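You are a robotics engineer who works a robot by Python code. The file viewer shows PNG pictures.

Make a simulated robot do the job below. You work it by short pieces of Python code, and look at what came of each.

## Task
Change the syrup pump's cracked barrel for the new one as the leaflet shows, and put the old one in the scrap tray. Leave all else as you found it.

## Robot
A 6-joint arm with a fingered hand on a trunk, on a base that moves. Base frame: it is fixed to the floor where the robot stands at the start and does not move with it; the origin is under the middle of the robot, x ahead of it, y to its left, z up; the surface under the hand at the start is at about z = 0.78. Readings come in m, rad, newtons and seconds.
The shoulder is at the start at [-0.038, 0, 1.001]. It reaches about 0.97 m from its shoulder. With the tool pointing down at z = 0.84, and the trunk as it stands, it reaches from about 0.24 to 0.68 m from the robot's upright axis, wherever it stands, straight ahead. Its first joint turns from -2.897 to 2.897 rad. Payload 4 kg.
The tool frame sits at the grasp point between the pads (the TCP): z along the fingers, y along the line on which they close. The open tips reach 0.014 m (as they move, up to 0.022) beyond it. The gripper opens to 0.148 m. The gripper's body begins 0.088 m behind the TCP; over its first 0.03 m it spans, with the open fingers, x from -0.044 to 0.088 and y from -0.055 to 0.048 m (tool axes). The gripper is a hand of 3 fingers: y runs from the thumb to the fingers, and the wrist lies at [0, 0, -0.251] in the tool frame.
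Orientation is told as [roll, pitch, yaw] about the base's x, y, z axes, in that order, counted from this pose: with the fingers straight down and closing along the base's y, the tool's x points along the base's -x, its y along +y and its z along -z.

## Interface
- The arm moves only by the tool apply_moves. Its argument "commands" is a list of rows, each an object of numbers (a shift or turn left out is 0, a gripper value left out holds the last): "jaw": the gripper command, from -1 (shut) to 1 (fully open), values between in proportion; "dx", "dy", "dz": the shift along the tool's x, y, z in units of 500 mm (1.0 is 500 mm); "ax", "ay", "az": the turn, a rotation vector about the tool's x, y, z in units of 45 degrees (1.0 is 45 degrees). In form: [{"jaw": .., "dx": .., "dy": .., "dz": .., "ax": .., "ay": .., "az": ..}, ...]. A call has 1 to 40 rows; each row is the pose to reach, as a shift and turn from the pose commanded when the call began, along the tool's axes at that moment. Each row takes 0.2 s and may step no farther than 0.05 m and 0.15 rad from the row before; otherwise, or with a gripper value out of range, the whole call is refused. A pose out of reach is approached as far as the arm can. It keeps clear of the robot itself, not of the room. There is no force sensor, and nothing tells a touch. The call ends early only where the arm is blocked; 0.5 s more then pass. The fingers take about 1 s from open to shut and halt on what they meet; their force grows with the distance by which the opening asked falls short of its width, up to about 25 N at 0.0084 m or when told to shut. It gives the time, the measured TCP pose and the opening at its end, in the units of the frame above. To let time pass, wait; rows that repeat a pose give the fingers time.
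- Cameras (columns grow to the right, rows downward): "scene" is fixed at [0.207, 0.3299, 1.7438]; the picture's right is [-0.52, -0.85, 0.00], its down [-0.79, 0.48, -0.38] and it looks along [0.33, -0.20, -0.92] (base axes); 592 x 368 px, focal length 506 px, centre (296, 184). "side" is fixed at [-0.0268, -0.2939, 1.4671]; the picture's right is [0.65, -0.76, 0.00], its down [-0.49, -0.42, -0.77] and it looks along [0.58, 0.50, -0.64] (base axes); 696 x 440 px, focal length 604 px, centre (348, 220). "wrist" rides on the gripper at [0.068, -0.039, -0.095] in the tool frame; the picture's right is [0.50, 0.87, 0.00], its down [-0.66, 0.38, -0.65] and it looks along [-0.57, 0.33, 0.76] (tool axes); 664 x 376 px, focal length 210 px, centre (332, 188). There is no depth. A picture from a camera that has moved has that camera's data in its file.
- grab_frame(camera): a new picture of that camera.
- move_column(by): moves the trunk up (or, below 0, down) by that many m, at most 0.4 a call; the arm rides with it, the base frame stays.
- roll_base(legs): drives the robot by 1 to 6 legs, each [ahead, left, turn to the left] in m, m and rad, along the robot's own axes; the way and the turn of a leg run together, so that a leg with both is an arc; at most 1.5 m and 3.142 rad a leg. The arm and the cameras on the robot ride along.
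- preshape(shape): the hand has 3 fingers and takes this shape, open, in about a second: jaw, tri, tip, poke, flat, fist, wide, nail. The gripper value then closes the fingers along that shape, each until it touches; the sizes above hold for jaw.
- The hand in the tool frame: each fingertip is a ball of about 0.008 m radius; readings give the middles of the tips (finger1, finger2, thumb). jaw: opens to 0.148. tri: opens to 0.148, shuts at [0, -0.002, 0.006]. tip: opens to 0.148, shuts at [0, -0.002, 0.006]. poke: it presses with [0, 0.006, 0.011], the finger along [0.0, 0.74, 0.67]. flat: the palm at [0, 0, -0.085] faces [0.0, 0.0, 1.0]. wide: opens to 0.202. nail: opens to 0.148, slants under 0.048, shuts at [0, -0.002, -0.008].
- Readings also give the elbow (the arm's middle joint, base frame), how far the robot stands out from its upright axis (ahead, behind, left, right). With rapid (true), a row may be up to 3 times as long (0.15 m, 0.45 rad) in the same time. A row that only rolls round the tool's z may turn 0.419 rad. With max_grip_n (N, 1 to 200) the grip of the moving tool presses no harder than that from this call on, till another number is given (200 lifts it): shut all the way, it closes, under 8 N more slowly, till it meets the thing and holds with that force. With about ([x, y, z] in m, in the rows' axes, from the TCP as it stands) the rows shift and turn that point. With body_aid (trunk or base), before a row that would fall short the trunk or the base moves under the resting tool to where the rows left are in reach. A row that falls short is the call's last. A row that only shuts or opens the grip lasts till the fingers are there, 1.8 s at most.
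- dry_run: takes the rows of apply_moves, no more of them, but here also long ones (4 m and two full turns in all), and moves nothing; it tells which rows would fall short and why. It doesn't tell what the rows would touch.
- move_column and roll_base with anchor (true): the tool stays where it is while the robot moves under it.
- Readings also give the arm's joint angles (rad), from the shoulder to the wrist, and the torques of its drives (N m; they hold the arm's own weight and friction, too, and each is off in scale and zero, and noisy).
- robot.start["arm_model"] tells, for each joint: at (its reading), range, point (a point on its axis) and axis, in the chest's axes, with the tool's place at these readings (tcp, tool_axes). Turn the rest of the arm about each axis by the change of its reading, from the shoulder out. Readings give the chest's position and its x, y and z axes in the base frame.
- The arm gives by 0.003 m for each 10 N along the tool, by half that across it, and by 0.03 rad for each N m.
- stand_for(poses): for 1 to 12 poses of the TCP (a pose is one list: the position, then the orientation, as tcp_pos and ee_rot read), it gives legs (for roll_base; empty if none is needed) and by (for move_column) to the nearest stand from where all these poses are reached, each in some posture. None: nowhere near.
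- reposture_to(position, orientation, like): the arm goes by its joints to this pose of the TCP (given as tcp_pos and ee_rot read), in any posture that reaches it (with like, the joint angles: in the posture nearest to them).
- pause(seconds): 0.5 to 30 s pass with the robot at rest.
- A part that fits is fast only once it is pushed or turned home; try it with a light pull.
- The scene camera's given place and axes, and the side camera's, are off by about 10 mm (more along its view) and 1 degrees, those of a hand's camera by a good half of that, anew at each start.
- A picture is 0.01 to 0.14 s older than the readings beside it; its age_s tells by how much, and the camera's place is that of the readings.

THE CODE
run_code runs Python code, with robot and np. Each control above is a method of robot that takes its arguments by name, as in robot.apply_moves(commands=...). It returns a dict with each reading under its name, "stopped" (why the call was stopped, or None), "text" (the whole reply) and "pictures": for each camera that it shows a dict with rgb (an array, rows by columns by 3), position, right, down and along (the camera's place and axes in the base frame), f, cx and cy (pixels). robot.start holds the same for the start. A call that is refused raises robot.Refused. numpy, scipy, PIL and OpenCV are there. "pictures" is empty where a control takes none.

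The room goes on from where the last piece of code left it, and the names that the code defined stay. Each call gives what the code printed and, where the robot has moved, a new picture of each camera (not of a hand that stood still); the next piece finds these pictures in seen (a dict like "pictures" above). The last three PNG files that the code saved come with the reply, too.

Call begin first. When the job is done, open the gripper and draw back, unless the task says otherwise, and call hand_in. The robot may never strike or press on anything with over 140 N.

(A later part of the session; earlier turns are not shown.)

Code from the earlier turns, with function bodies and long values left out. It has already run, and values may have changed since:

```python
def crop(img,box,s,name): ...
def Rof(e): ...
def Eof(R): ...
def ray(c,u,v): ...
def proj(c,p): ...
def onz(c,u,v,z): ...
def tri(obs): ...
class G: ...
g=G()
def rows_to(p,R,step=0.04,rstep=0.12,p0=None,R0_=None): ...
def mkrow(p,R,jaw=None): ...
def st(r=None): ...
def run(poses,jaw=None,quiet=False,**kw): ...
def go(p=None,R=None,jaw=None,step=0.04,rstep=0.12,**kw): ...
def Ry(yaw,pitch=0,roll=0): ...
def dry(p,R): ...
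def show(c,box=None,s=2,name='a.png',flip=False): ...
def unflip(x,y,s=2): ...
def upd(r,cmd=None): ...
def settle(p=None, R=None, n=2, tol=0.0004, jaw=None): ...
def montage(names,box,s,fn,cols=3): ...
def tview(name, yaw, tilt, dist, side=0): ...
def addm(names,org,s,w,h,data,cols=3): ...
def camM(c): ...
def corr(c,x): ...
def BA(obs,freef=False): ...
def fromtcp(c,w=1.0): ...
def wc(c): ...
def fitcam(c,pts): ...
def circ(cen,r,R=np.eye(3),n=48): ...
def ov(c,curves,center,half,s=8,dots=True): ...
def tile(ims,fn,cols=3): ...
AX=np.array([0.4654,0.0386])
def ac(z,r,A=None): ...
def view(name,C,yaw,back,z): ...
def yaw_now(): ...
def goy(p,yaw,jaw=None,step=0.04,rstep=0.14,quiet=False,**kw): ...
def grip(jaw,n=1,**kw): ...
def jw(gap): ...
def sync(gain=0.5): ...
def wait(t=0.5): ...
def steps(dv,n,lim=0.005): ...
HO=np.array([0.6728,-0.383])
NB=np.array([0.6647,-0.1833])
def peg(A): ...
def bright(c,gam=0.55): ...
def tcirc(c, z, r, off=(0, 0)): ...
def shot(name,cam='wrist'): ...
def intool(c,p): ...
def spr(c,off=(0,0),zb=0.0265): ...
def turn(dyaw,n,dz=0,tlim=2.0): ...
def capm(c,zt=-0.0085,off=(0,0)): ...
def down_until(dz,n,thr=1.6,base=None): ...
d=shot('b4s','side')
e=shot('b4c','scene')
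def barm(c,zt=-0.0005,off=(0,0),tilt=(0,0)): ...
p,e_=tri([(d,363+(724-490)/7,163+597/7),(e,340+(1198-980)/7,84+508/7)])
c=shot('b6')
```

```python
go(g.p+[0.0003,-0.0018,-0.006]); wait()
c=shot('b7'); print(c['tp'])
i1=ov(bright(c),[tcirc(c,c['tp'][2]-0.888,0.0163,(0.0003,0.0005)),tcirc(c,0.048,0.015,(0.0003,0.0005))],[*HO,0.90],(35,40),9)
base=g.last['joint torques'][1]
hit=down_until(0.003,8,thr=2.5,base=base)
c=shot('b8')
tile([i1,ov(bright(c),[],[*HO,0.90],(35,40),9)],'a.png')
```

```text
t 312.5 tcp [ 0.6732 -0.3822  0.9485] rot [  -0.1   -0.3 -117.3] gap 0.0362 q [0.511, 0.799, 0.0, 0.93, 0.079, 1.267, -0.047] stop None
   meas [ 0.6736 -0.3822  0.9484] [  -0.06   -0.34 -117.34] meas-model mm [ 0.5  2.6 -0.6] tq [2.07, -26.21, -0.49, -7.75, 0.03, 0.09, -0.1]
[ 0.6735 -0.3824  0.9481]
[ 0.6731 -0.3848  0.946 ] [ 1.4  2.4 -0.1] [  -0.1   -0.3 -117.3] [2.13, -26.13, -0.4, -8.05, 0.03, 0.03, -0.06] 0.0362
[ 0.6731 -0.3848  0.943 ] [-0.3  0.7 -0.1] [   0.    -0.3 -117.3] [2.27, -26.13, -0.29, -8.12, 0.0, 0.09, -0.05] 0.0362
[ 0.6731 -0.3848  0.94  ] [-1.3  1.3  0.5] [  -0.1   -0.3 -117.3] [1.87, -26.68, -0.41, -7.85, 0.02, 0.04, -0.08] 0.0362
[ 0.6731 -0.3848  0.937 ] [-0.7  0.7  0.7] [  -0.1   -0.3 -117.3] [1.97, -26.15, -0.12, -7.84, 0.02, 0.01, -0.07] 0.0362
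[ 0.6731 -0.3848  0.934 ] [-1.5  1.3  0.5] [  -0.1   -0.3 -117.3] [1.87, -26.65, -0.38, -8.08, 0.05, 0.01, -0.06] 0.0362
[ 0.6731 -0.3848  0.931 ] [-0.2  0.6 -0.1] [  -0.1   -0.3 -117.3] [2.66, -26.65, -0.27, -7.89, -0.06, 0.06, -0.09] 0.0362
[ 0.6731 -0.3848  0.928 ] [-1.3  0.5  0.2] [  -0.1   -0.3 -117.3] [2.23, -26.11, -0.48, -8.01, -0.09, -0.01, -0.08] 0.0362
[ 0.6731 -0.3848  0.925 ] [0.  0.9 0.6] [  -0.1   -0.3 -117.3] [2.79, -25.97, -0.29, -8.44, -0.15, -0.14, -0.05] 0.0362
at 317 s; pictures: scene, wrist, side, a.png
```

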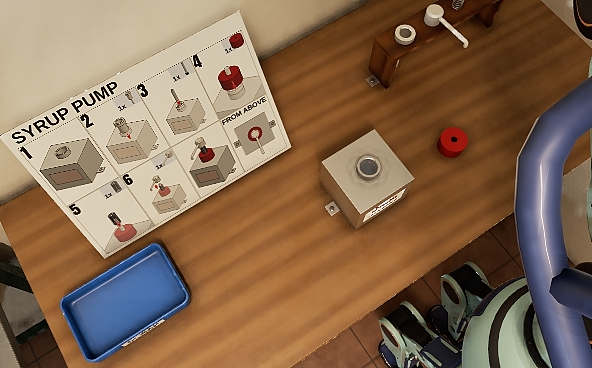

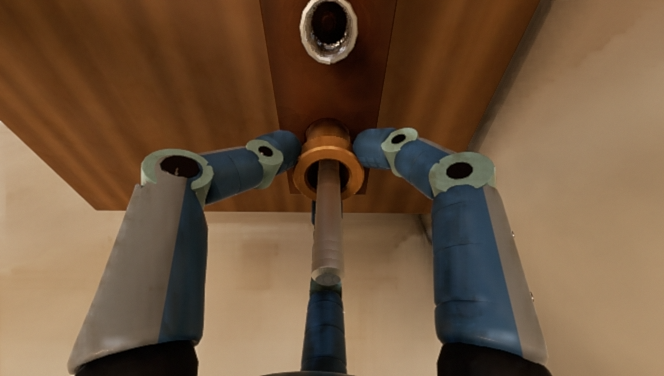

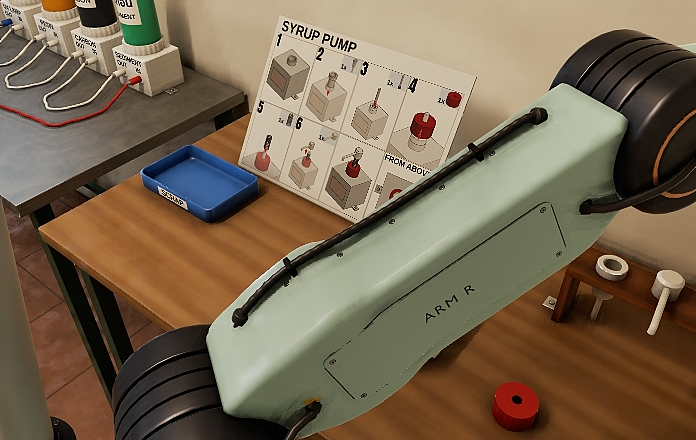

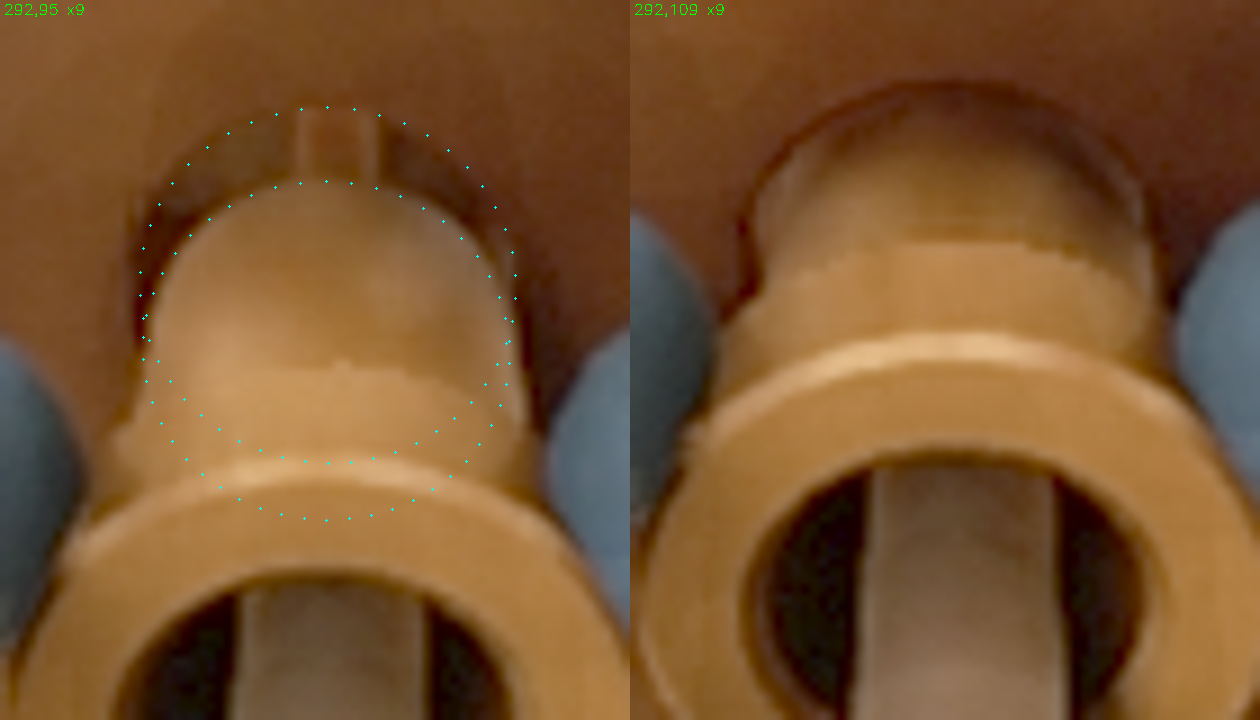

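```python
go(g.p+[0,0.0006,-0.018],step=0.005); wait()
hit=down_until(0.001,9,thr=1.8,base=-26.4); print(g.last['fingertips'])
c=shot('b9'); tile([ov(bright(c),[],[*HO,0.90],(60,50),8)],'a.png')
```

```text
t 318.2 tcp [ 0.6724 -0.3832  0.9062] rot [  -0.1   -0.3 -117.3] gap 0.0362 q [0.508, 0.836, 0.0, 0.986, 0.08, 1.175, -0.052] stop None
   meas [ 0.6724 -0.3833  0.9065] [  -0.06   -0.34 -117.34] meas-model mm [-0.7  0.9 -0.5] tq [2.33, -26.47, -0.46, -8.02, 0.03, 0.07, -0.11]
[ 0.6731 -0.3842  0.906 ] [-0.7  0.9  0.5] [  -0.1   -0.3 -117.3] [2.2, -26.25, -0.3, -7.92, -0.02, 0.1, -0.04] 0.0362
[ 0.6731 -0.3842  0.905 ] [ 0.1  0.  -2. ] [  -0.1   -0.3 -117.3] [1.99, -27.03, -0.37, -7.74, 0.05, 0.01, 0.01] 0.0362
[ 0.6731 -0.3842  0.904 ] [ 0.   0.5 -0.8] [  -0.1   -0.3 -117.3] [2.26, -26.57, -0.29, -7.83, 0.0, 0.11, -0.08] 0.0362
[ 0.6731 -0.3842  0.903 ] [-0.2 -0.2 -0.6] [   0.    -0.3 -117.3] [2.44, -25.32, -0.37, -6.86, 0.01, -0.01, -0.09] 0.0362
[ 0.6731 -0.3842  0.902 ] [-0.1  0.2  0.3] [   0.    -0.3 -117.3] [0.95, -24.49, -0.4, -7.0, 0.16, 0.04, -0.04] 0.0363
contact
[[0.0219, 0.0129, 0.0048], [-0.0215, 0.0132, 0.0052], [-0.0005, -0.0238, 0.0045]]
at 321 s; pictures: scene, wrist, side, a.png
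```

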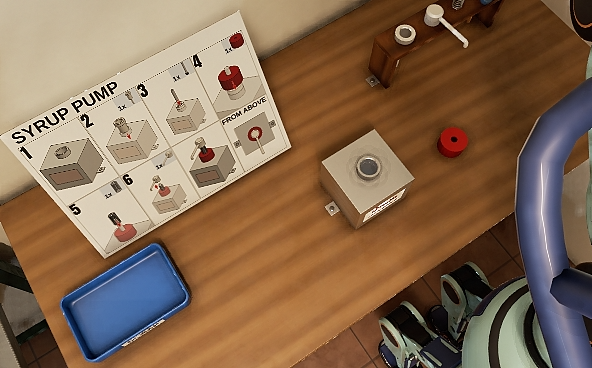

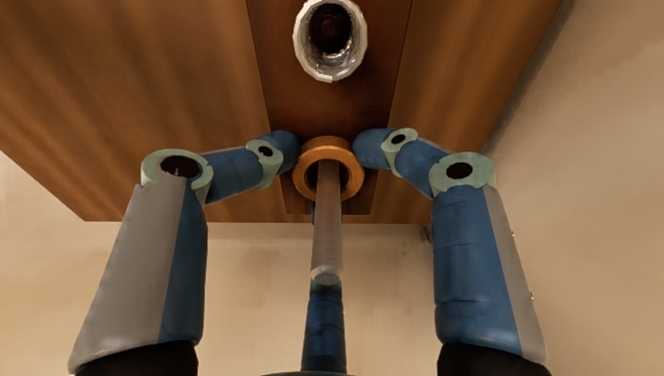

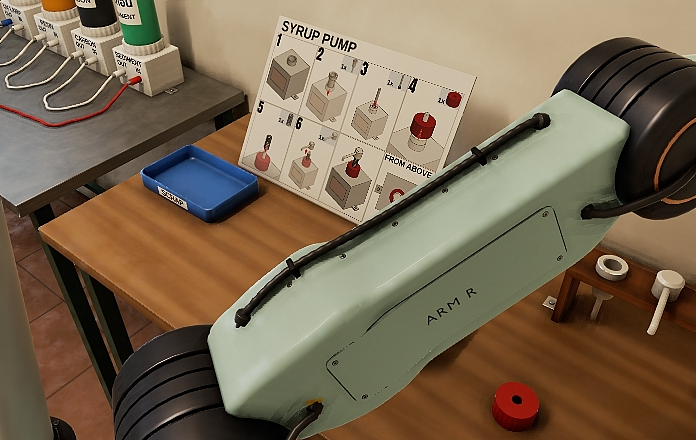

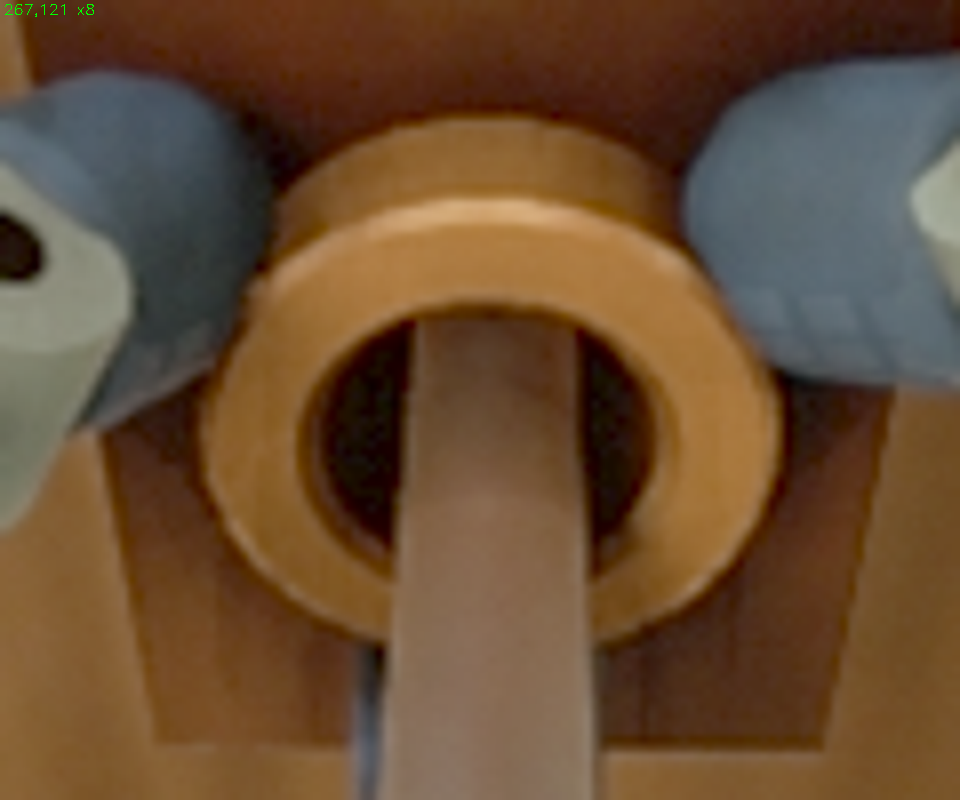

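```python
go(g.p+[0,0,0.0018]); g.ho_pose=(g.p.copy(),g.R.copy(),np.array(g.last['tcp_pos']))
grip(jw(0.041),2); grip(jw(0.058),2)
c0=shot('b10')
go(g.p+[0,0,0.10],step=0.02); c1=shot('b11')
goy([*NB,1.0],-177.4); go([*NB,0.935],step=0.02); wait(); sync(0.5)
c=shot('n0'); print(c['tp'])
def fl(A,z=0.888): return [ac(z,0.020,A),ac(z+0.011,0.020,A),ac(z+0.012,0.013,A)]
tile([ov(bright(c0),fl(HO),[*HO,0.90],(50,50),6),ov(bright(c1),fl(HO),[*HO,0.92],(50,50),6),ov(bright(c,0.8),fl(NB),[*NB,0.90],(50,50),6)],'a.png')
```

```text
t 321.2 tcp [ 0.6724 -0.384   0.9028] rot [  -0.1   -0.3 -117.3] gap 0.0363 q [0.506, 0.841, 0.0, 0.984, 0.082, 1.171, -0.052] stop None
jaw -0.446 gap 0.0406 tips [[0.0243, 0.0138, 0.0067], [-0.0248, 0.0137, 0.0058], [0.0007, -0.0258, 0.0058]] None
jaw -0.216 gap 0.0586 tips [[0.0317, 0.0188, 0.0057], [-0.0321, 0.0178, 0.0054], [-0.0007, -0.0367, 0.0056]] None
t 324.6 tcp [ 0.6721 -0.3848  1.0029] rot [   0.    -0.3 -117.3] gap 0.0587 q [0.52, 0.764, 0.0, 0.843, 0.077, 1.388, -0.047] stop None
t 326.6 tcp [ 0.6638 -0.1832  0.998 ] rot [   0.3    0.  -177.8] gap 0.0587 q [0.208, 0.494, 0.0, 1.326, 0.03, 1.157, 1.316] stop None
t 327.7 tcp [ 0.6653 -0.1823  0.9325] rot [   0.1   -0.2 -177.6] gap 0.0587 q [0.202, 0.565, 0.0, 1.393, 0.033, 1.023, 1.314] stop None
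   meas [ 0.6652 -0.1823  0.933 ] [   0.11   -0.11 -177.56] meas-model mm [ 0.5  1.  -2. ] tq [0.88, -22.89, -0.58, -7.42, 0.03, 0.08, -0.07]
[ 0.665  -0.1822  0.9342]
at 328 s; pictures: scene, wrist, side, a.png
```

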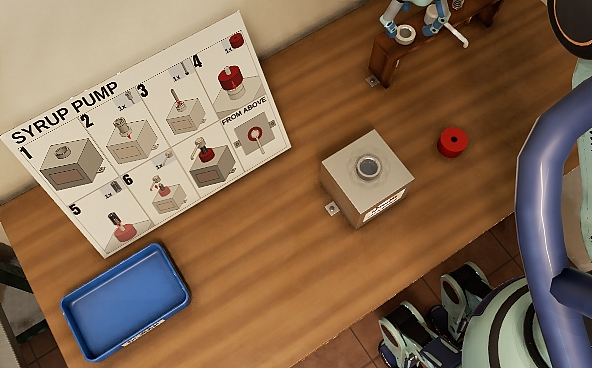

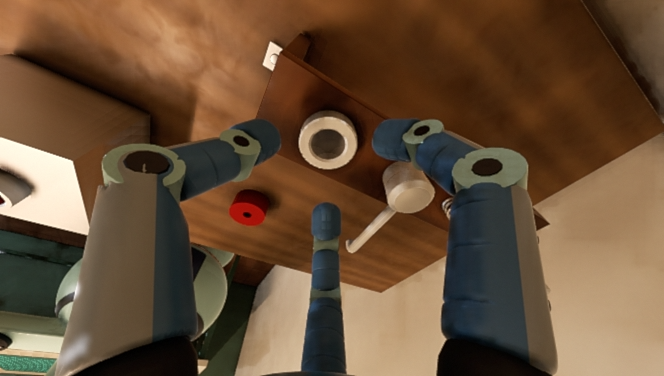

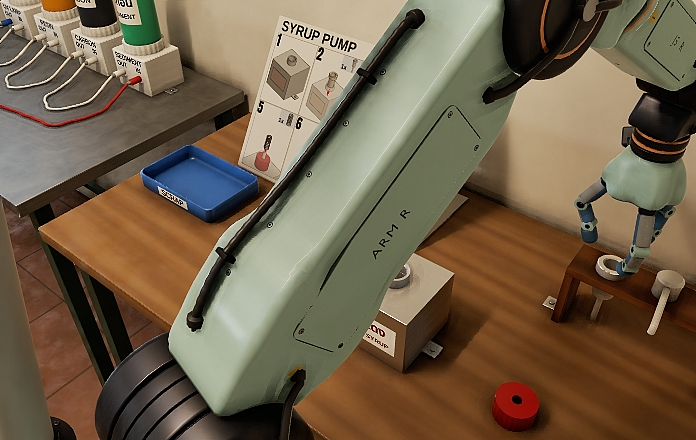

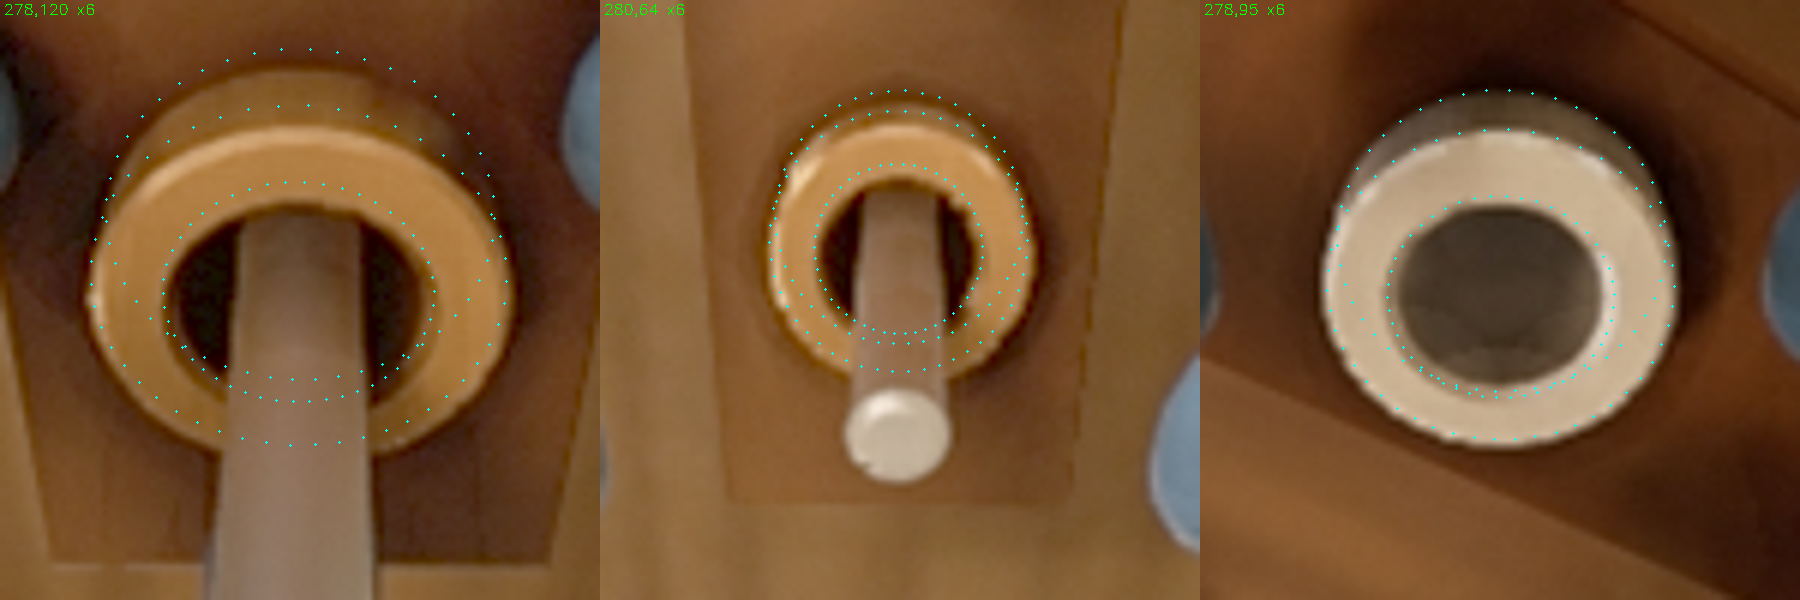

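```python
grip(jw(0.050),2)
go([NB[0]-0.0003,NB[1]-0.0006,0.908],step=0.01); wait()
hit=down_until(0.001,8,thr=1.0,base=g.last['joint torques'][1])
c0=shot('n1')
grip(-1,2,max_grip_n=14); wait()
c1=shot('n2')
steps([0,0,0.003],4,lim=0.005)
c2=shot('n3'); d=shot('n3s','side')
tile([ov(bright(c0,0.8),fl(NB),[*NB,0.90],(50,50),5),ov(bright(c1,0.8),fl(NB),[*NB,0.90],(50,50),5),ov(bright(c2,0.8),barm(c2,0.002),[*NB,0.91],(50,50),5),ov(bright(d,0.8),[],[*NB,0.90],(35,35),7)],'a.png',2)
```

```text
jaw -0.324 gap 0.0496 tips [[0.0284, 0.0161, 0.0047], [-0.0274, 0.0161, 0.0051], [-0.0001, -0.0315, 0.0067]] None
t 330.4 tcp [ 0.6637 -0.1839  0.9081] rot [   0.1   -0.1 -177.6] gap 0.0501 q [0.204, 0.595, 0.0, 1.419, 0.035, 0.967, 1.309] stop None
   meas [ 0.6637 -0.1841  0.908 ] [   0.11   -0.11 -177.56] meas-model mm [-0.7 -0.2  0. ] tq [0.81, -22.98, -0.18, -7.21, 0.04, 0.04, -0.1]
[ 0.6644 -0.1839  0.907 ] [-1.9 -0.1  0.6] [   0.1   -0.1 -177.6] [1.25, -23.02, -0.41, -6.88, 0.06, 0.04, -0.1] 0.0501
[ 0.6644 -0.1839  0.906 ] [-0.2 -1.   0.4] [   0.1   -0.1 -177.6] [0.96, -22.5, -0.15, -7.01, 0.03, 0.01, -0.07] 0.0501
[ 0.6644 -0.1839  0.905 ] [-1.7 -1.1  1.5] [   0.1   -0.1 -177.6] [0.85, -22.62, -0.3, -6.88, 0.0, 0.02, -0.12] 0.0501
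[ 0.6644 -0.1839  0.904 ] [-0.8 -0.6  1.1] [   0.1   -0.1 -177.6] [0.79, -22.64, -0.28, -7.25, -0.01, 0.0, -0.05] 0.0501
[ 0.6644 -0.1839  0.903 ] [-0.7  1.2  0.8] [   0.1   -0.1 -177.6] [0.95, -22.53, -0.38, -7.01, 0.01, 0.01, -0.08] 0.0501
[ 0.6644 -0.1839  0.902 ] [ 0.6 -1.1  1.9] [   0.2   -0.1 -177.6] [1.07, -21.84, -0.46, -7.3, -0.03, 0.0, -0.06] 0.0501
contact
jaw -1 gap 0.0349 tips [[0.0225, 0.0134, 0.0067], [-0.0207, 0.0114, 0.0059], [-0.0001, -0.0251, 0.0058]] None
   meas [ 0.665  -0.1848  0.9035] [   0.11   -0.11 -177.56] meas-model mm [ 0.6 -0.9  1.5] tq [1.23, -22.59, -0.45, -7.06, -0.1, 0.01, -0.09]
[ 0.6644 -0.1839  0.905 ] [-0.5 -0.3 -0.2] [   0.1   -0.1 -177.6] [1.08, -23.46, -0.16, -7.65, -0.1, 0.2, -0.03] 0.0349
[ 0.6644 -0.1839  0.908 ] [-1.1 -0.5  0.6] [   0.2   -0.1 -177.6] [1.17, -22.37, -0.16, -7.54, 0.01, 0.17, -0.02] 0.0347
[ 0.6644 -0.1839  0.911 ] [-1.6 -1.  -0.7] [   0.2    0.1 -177.6] [1.17, -22.62, -0.34, -7.79, -0.03, 0.16, -0.05] 0.0347
[ 0.6644 -0.1839  0.914 ] [-0.3 -0.6  1.2] [   0.2   -0.1 -177.6] [0.73, -22.76, -0.53, -7.41, 0.04, 0.08, -0.07] 0.0347
at 338 s; pictures: scene, wrist, side, a.png
```

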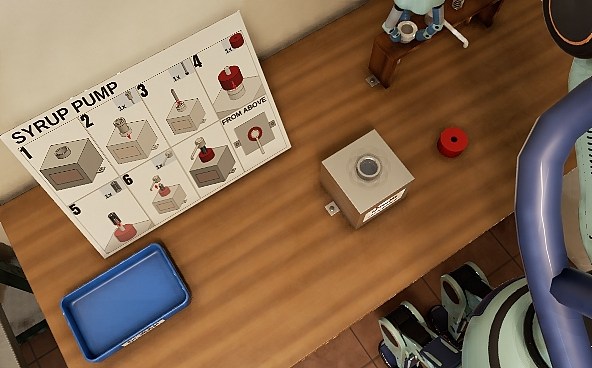

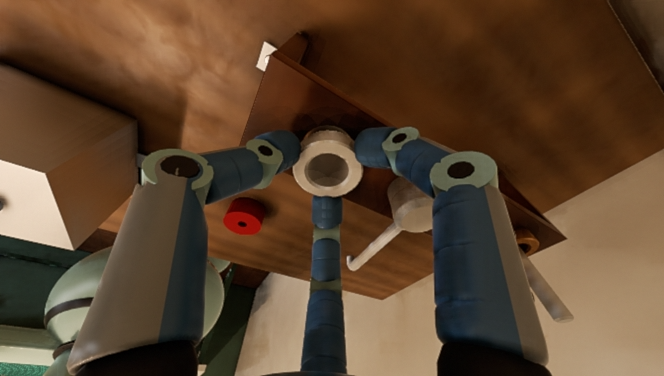

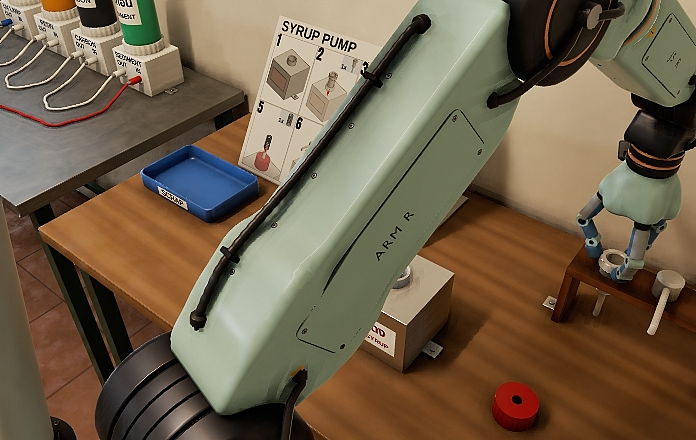

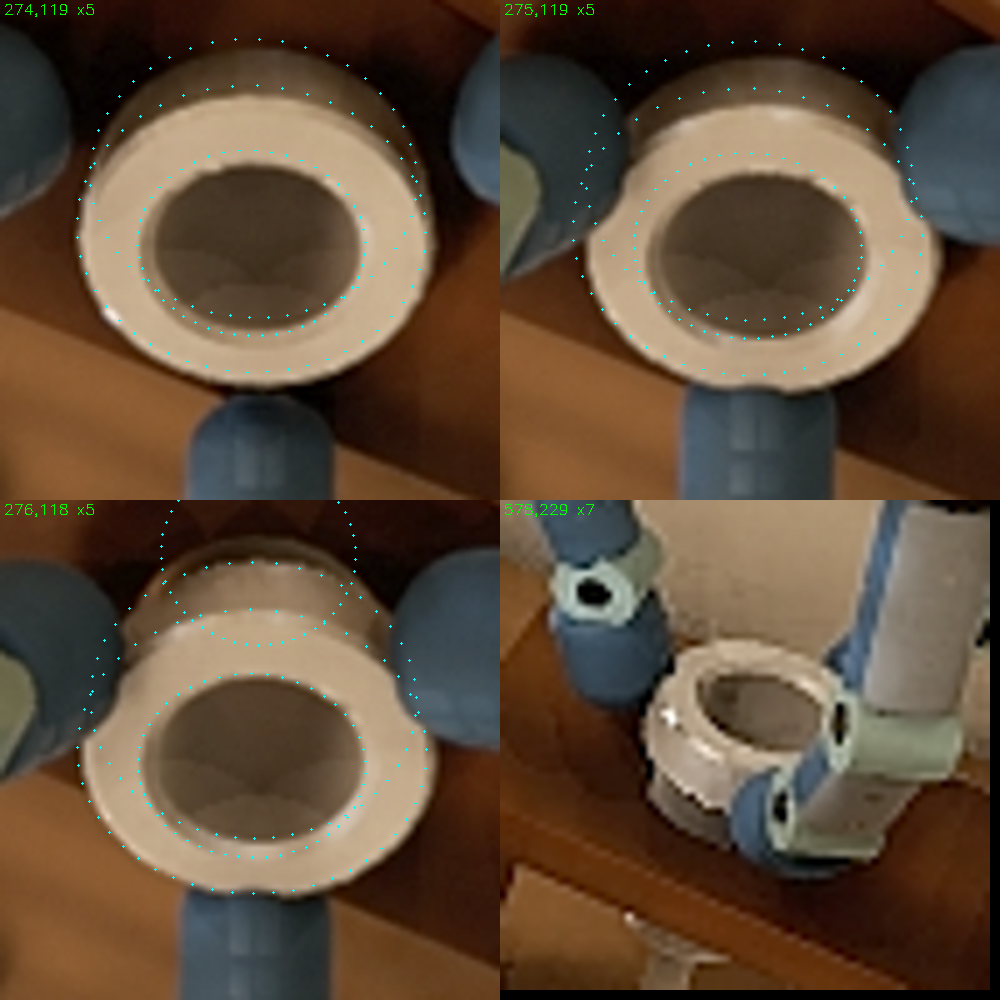

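```python
go(g.p+[0,0,0.06],step=0.008); c0=shot('n4')
go([g.p[0],g.p[1],1.04],step=0.012)
goy([*AX,1.04],-147.4,step=0.02); wait(); sync(0.5)
go([*AX,1.03]); wait()
c=shot('n5'); d=shot('n5s','side'); e=shot('n5c','scene'); print(c['tp'])
def barm(c,zt=0.0025,off=(0,0),tilt=(0,0)):
    o=lambda z:(off[0]+tilt[0]*(z-zt),off[1]+tilt[1]*(z-zt))
    return [tcirc(c,zt+z,r,o(zt+z)) for z,r in [(0.001,0.020),(0,0.013),(0.012,0.020),(0.050,0.015),(0.111,0.0035)]]
neck=[ac(0.896,0.020),ac(0.896,0.016)]
tile([ov(c,barm(c)+neck,c['tp']+[0,0,-0.03],(35,68),7),ov(d,barm(c)+neck,c['tp']+[0,0,-0.07],(30,60),8),ov(e,barm(c)+neck,c['tp']+[0,0,-0.07],(25,40),10)],'a.png')
```

```text
t 339.9 tcp [ 0.6657 -0.1841  0.9727] rot [   0.2    0.1 -177.6] gap 0.0347 q [0.208, 0.52, 0.0, 1.353, 0.033, 1.105, 1.311] stop None
t 341.4 tcp [ 0.6636 -0.1853  1.0397] rot [   0.2    0.1 -177.6] gap 0.0347 q [0.215, 0.463, 0.0, 1.257, 0.033, 1.26, 1.309] stop None
t 344.8 tcp [0.4607 0.0388 1.0406] rot [   0.2    0.3 -147.4] gap 0.0347 q [-0.311, -0.047, 0.0, 2.033, -0.063, 0.993, 1.346] stop None
   meas [0.4611 0.0393 1.0405] [  -0.11    0.17 -147.42] meas-model mm [-4.3  0.7  0.5] tq [0.03, -11.15, -0.48, -7.46, 0.05, 0.08, -0.1]
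t 345.8 tcp [0.4641 0.0392 1.029 ] rot [  -0.1    0.1 -147.4] gap 0.0348 q [-0.304, -0.024, 0.0, 2.039, -0.058, 0.969, 1.337] stop None
   meas [0.4638 0.0392 1.0293] [  -0.11    0.06 -147.42] meas-model mm [-1.6  0.6 -0.7] tq [-0.02, -12.13, -0.45, -6.86, 0.04, 0.08, -0.07]
[0.4632 0.0393 1.0295]
at 346 s; pictures: scene, wrist, side, a.png
```

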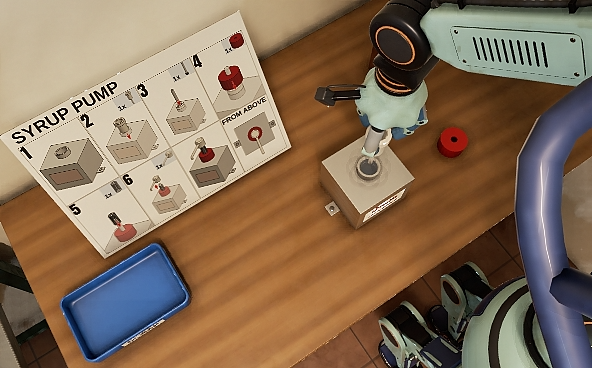

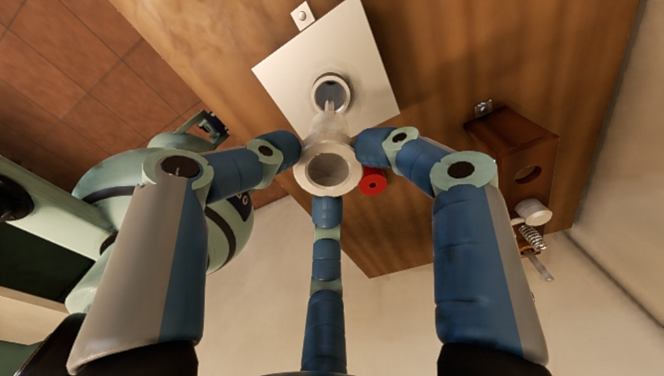

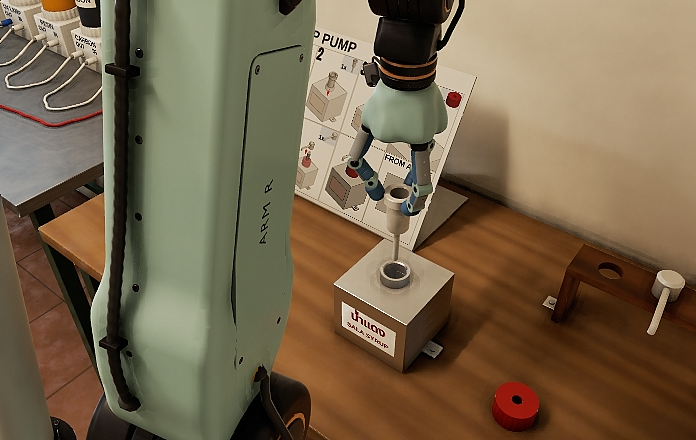

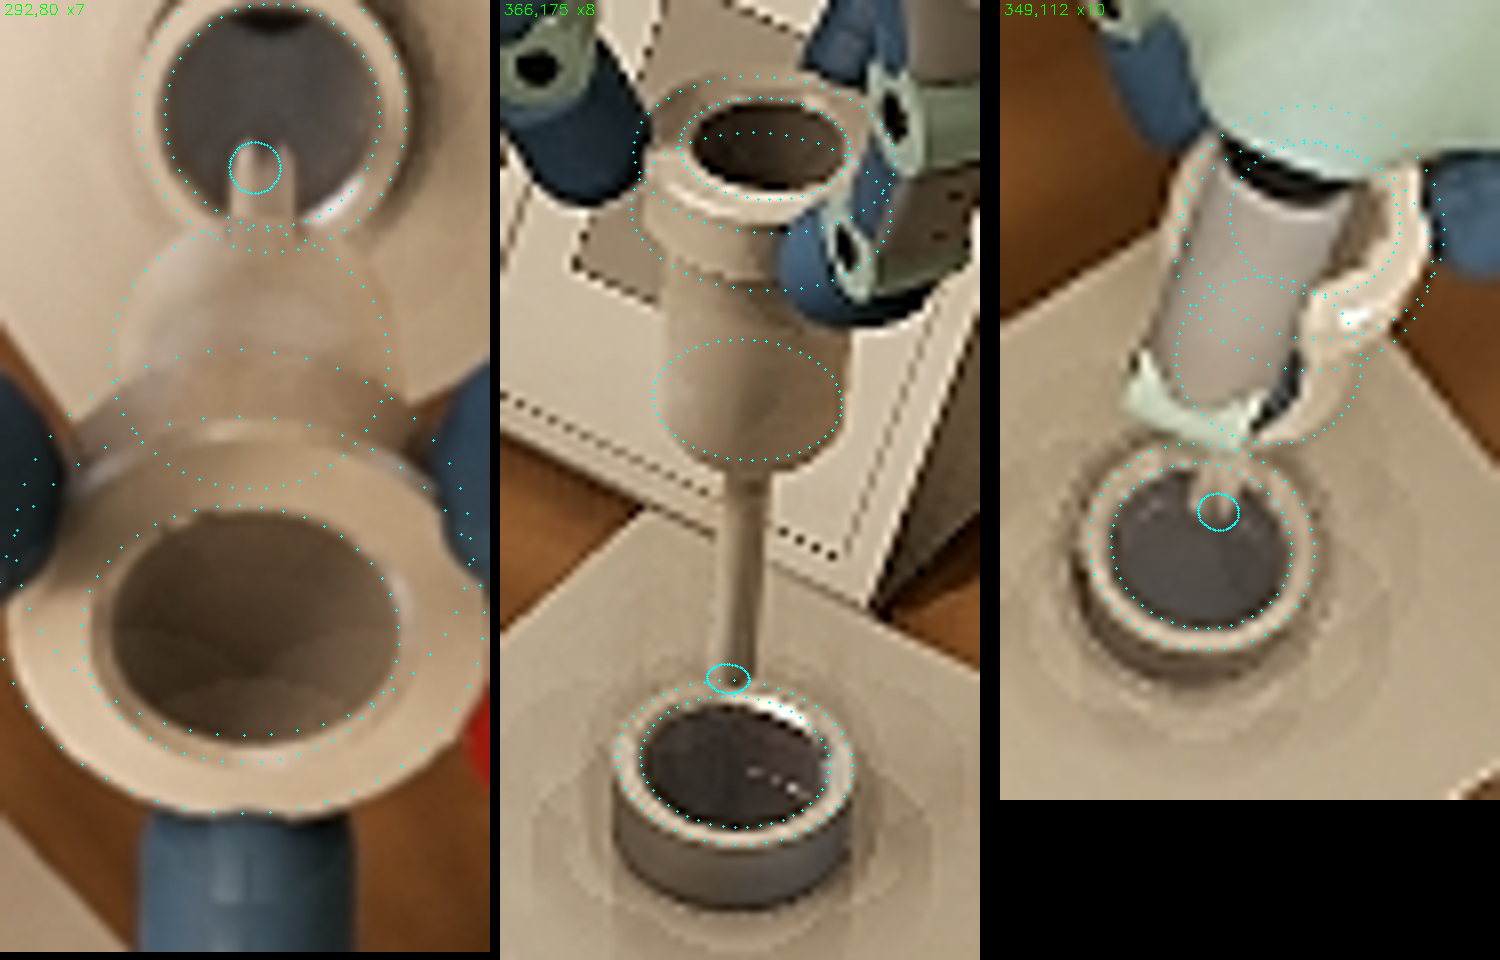

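```python
sync(0.5)
go([AX[0],AX[1],0.963],step=0.01); wait()
c=shot('n6'); d=shot('n6s','side'); print(c['tp'])
tile([ov(c,[tcirc(c,c['tp'][2]-0.896,0.020,(0.0003,0.0005))],[*AX,0.91],(35,40),10),ov(d,barm(c)+neck,[*AX,0.915],(30,40),10)],'a.png')
```

```text
t 348.1 tcp [0.4684 0.0373 0.9629] rot [  -0.1    0.1 -147.4] gap 0.0348 q [-0.284, 0.086, 0.0, 2.117, -0.063, 0.778, 1.33] stop None
   meas [0.4683 0.0374 0.9632] [  -0.11    0.06 -147.42] meas-model mm [ 2.9 -1.2  0.2] tq [-0.25, -13.4, -0.47, -6.41, 0.01, 0.08, -0.09]
[0.4674 0.0372 0.9632]
at 349 s; pictures: scene, wrist, side, a.png
```

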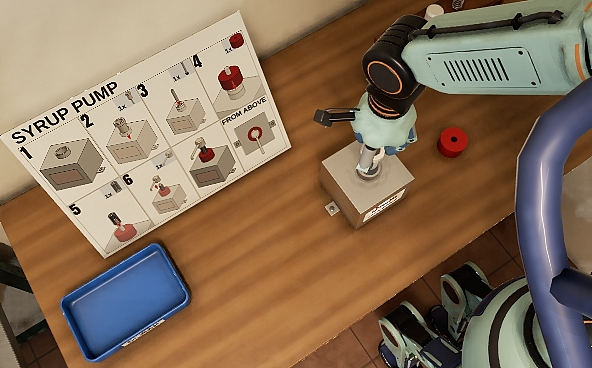

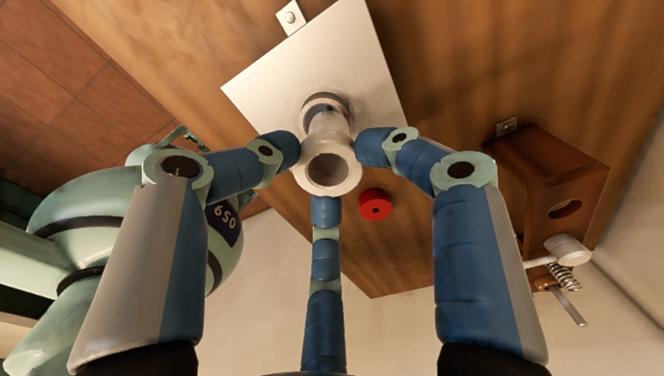

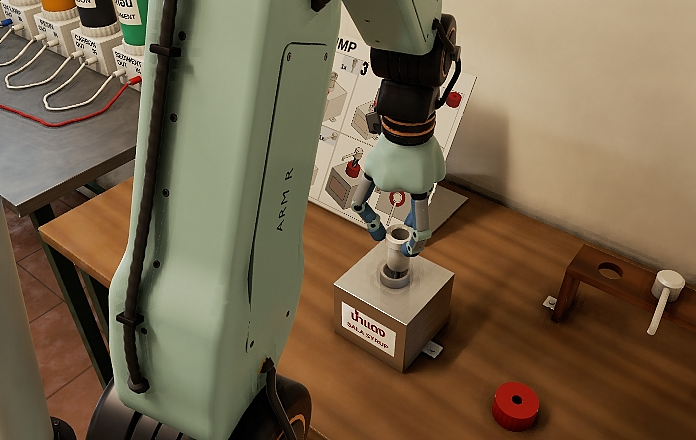

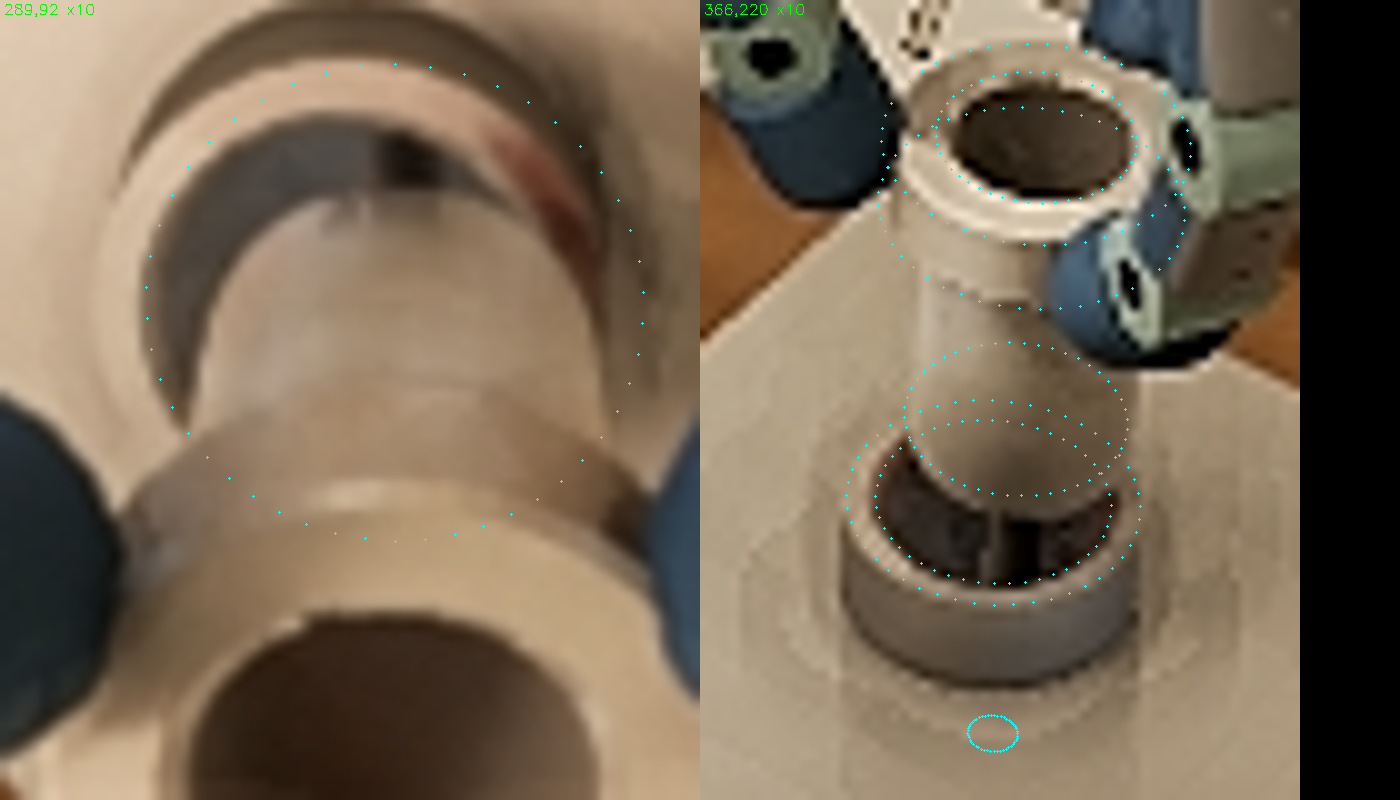

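```python
def shift(c,right,far,dz=0):
    yaw=np.radians(yaw_now()+30); look=np.array([np.cos(yaw),np.sin(yaw),0]); rt=np.array([-look[1],look[0],0])
    go(g.p+(right*rt+far*look)/1000+[0,0,dz],quiet=True); wait()
shift(c,-3.4,-0.5,-0.004)
c=shot('n7'); d=shot('n7s','side'); print(c['tp'])
tile([ov(c,[tcirc(c,c['tp'][2]-0.896,0.020,(0.0003,0.0005))],[*AX,0.91],(35,40),10),ov(d,barm(c)+neck,[*AX,0.915],(30,40),10)],'a.png')
```

```text
meas [0.4658 0.0388 0.9591] [  -0.11    0.06 -147.42] meas-model mm [ 3.2 -1.8  0.1] tq [0.11, -13.07, -0.4, -6.73, 0.04, 0.06, -0.09]
[0.466  0.0388 0.9594]
at 350 s; pictures: scene, wrist, side, a.png
```

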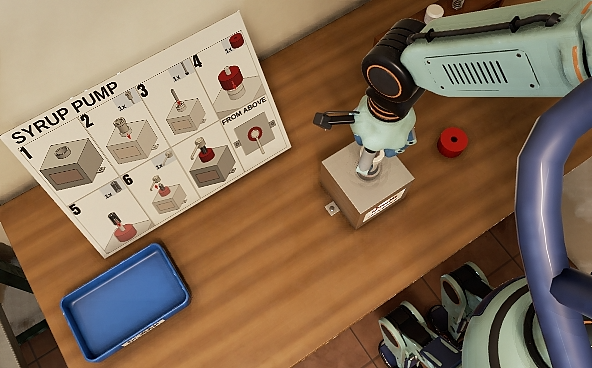

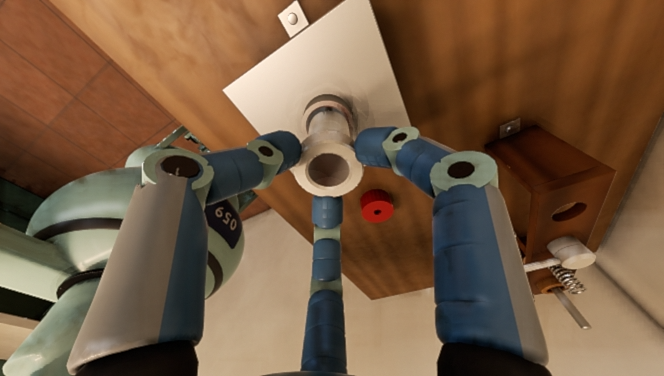

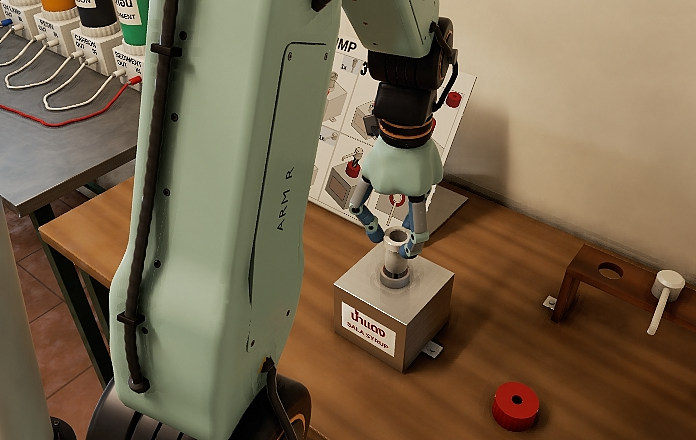

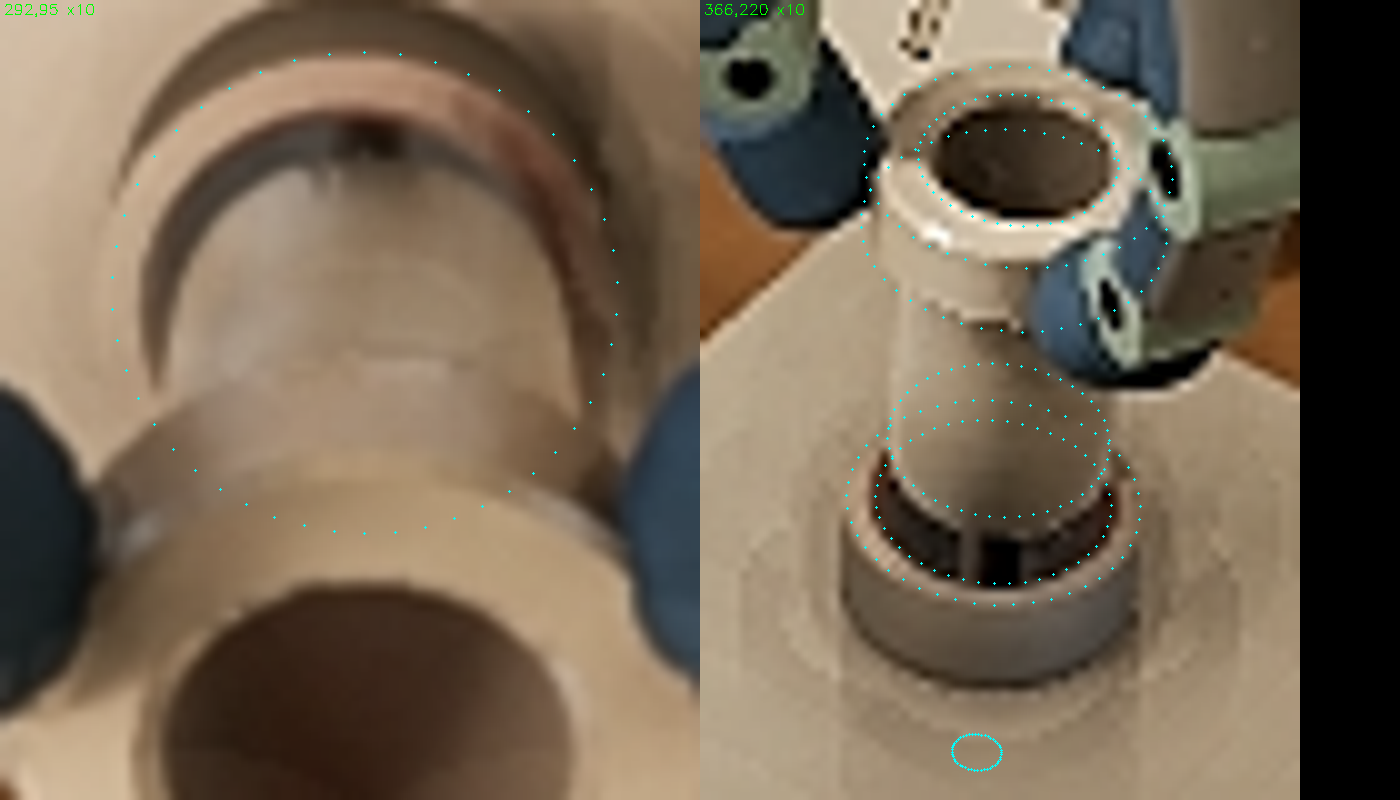

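```python
shift(c,-1.1,0.2,-0.003)
c=shot('n8'); i1=ov(c,[tcirc(c,c['tp'][2]-0.896,0.020,(0.0003,0.0005))],[*AX,0.91],(35,40),9)
hit=down_until(0.002,10,thr=2.0,base=-13.4)
c=shot('n9'); d=shot('n9s','side')
tile([i1,ov(d,barm(c)+neck,[*AX,0.915],(30,40),9)],'a.png')
```

```text
meas [0.4645 0.0388 0.9561] [  -0.11    0.06 -147.42] meas-model mm [ 3.  -2.1  0.1] tq [-0.18, -13.01, -0.36, -6.17, 0.02, 0.09, -0.06]
[0.4615 0.0409 0.954 ] [ 2.5 -2.2  0.3] [  -0.1    0.2 -147.4] [-0.17, -13.66, -0.37, -6.07, 0.06, 0.04, -0.1] 0.0353
[0.4615 0.0409 0.952 ] [ 2.4 -1.3 -0.3] [  -0.1    0.1 -147.4] [-0.42, -13.06, -0.39, -6.11, 0.06, 0.02, -0.06] 0.0353
[0.4615 0.0409 0.95  ] [ 1.9 -2.   1.4] [   0.     0.1 -147.4] [-0.54, -12.53, -0.4, -5.94, 0.02, 0.0, 0.02] 0.035
[0.4615 0.0409 0.948 ] [ 3.1 -2.3  0.2] [   0.     0.1 -147.4] [-0.14, -12.59, -0.22, -5.75, 0.1, 0.05, -0.1] 0.035
[0.4615 0.0409 0.946 ] [ 3.8 -2.6  1.5] [  -0.1    0.1 -147.4] [0.08, -13.06, -0.22, -6.63, 0.11, 0.05, -0.11] 0.035
[0.4615 0.0409 0.944 ] [ 2.4 -3.   1.6] [   0.     0.2 -147.4] [-0.32, -13.32, -0.35, -6.01, 0.01, 0.11, -0.05] 0.035
[0.4615 0.0409 0.942 ] [ 3.3 -1.9  0.2] [  -0.1    0.1 -147.4] [0.06, -13.17, -0.28, -6.63, 0.09, 0.09, -0.11] 0.035
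[0.4615 0.0409 0.94  ] [ 2.2 -2.8  1.7] [  -0.1    0.2 -147.4] [0.02, -13.06, -0.18, -5.6, -0.01, 0.13, -0.1] 0.035
[0.4615 0.0409 0.938 ] [ 2.8 -1.7  1.1] [  -0.1    0.1 -147.4] [-0.64, -13.7, -0.43, -5.97, 0.02, 0.1, -0.02] 0.035
[0.4615 0.0409 0.936 ] [ 3.1 -1.2  1.1] [   0.     0.1 -147.4] [0.02, -13.25, -0.41, -5.56, 0.07, 0.06, -0.06] 0.035
at 356 s; pictures: scene, wrist, side, a.png
```

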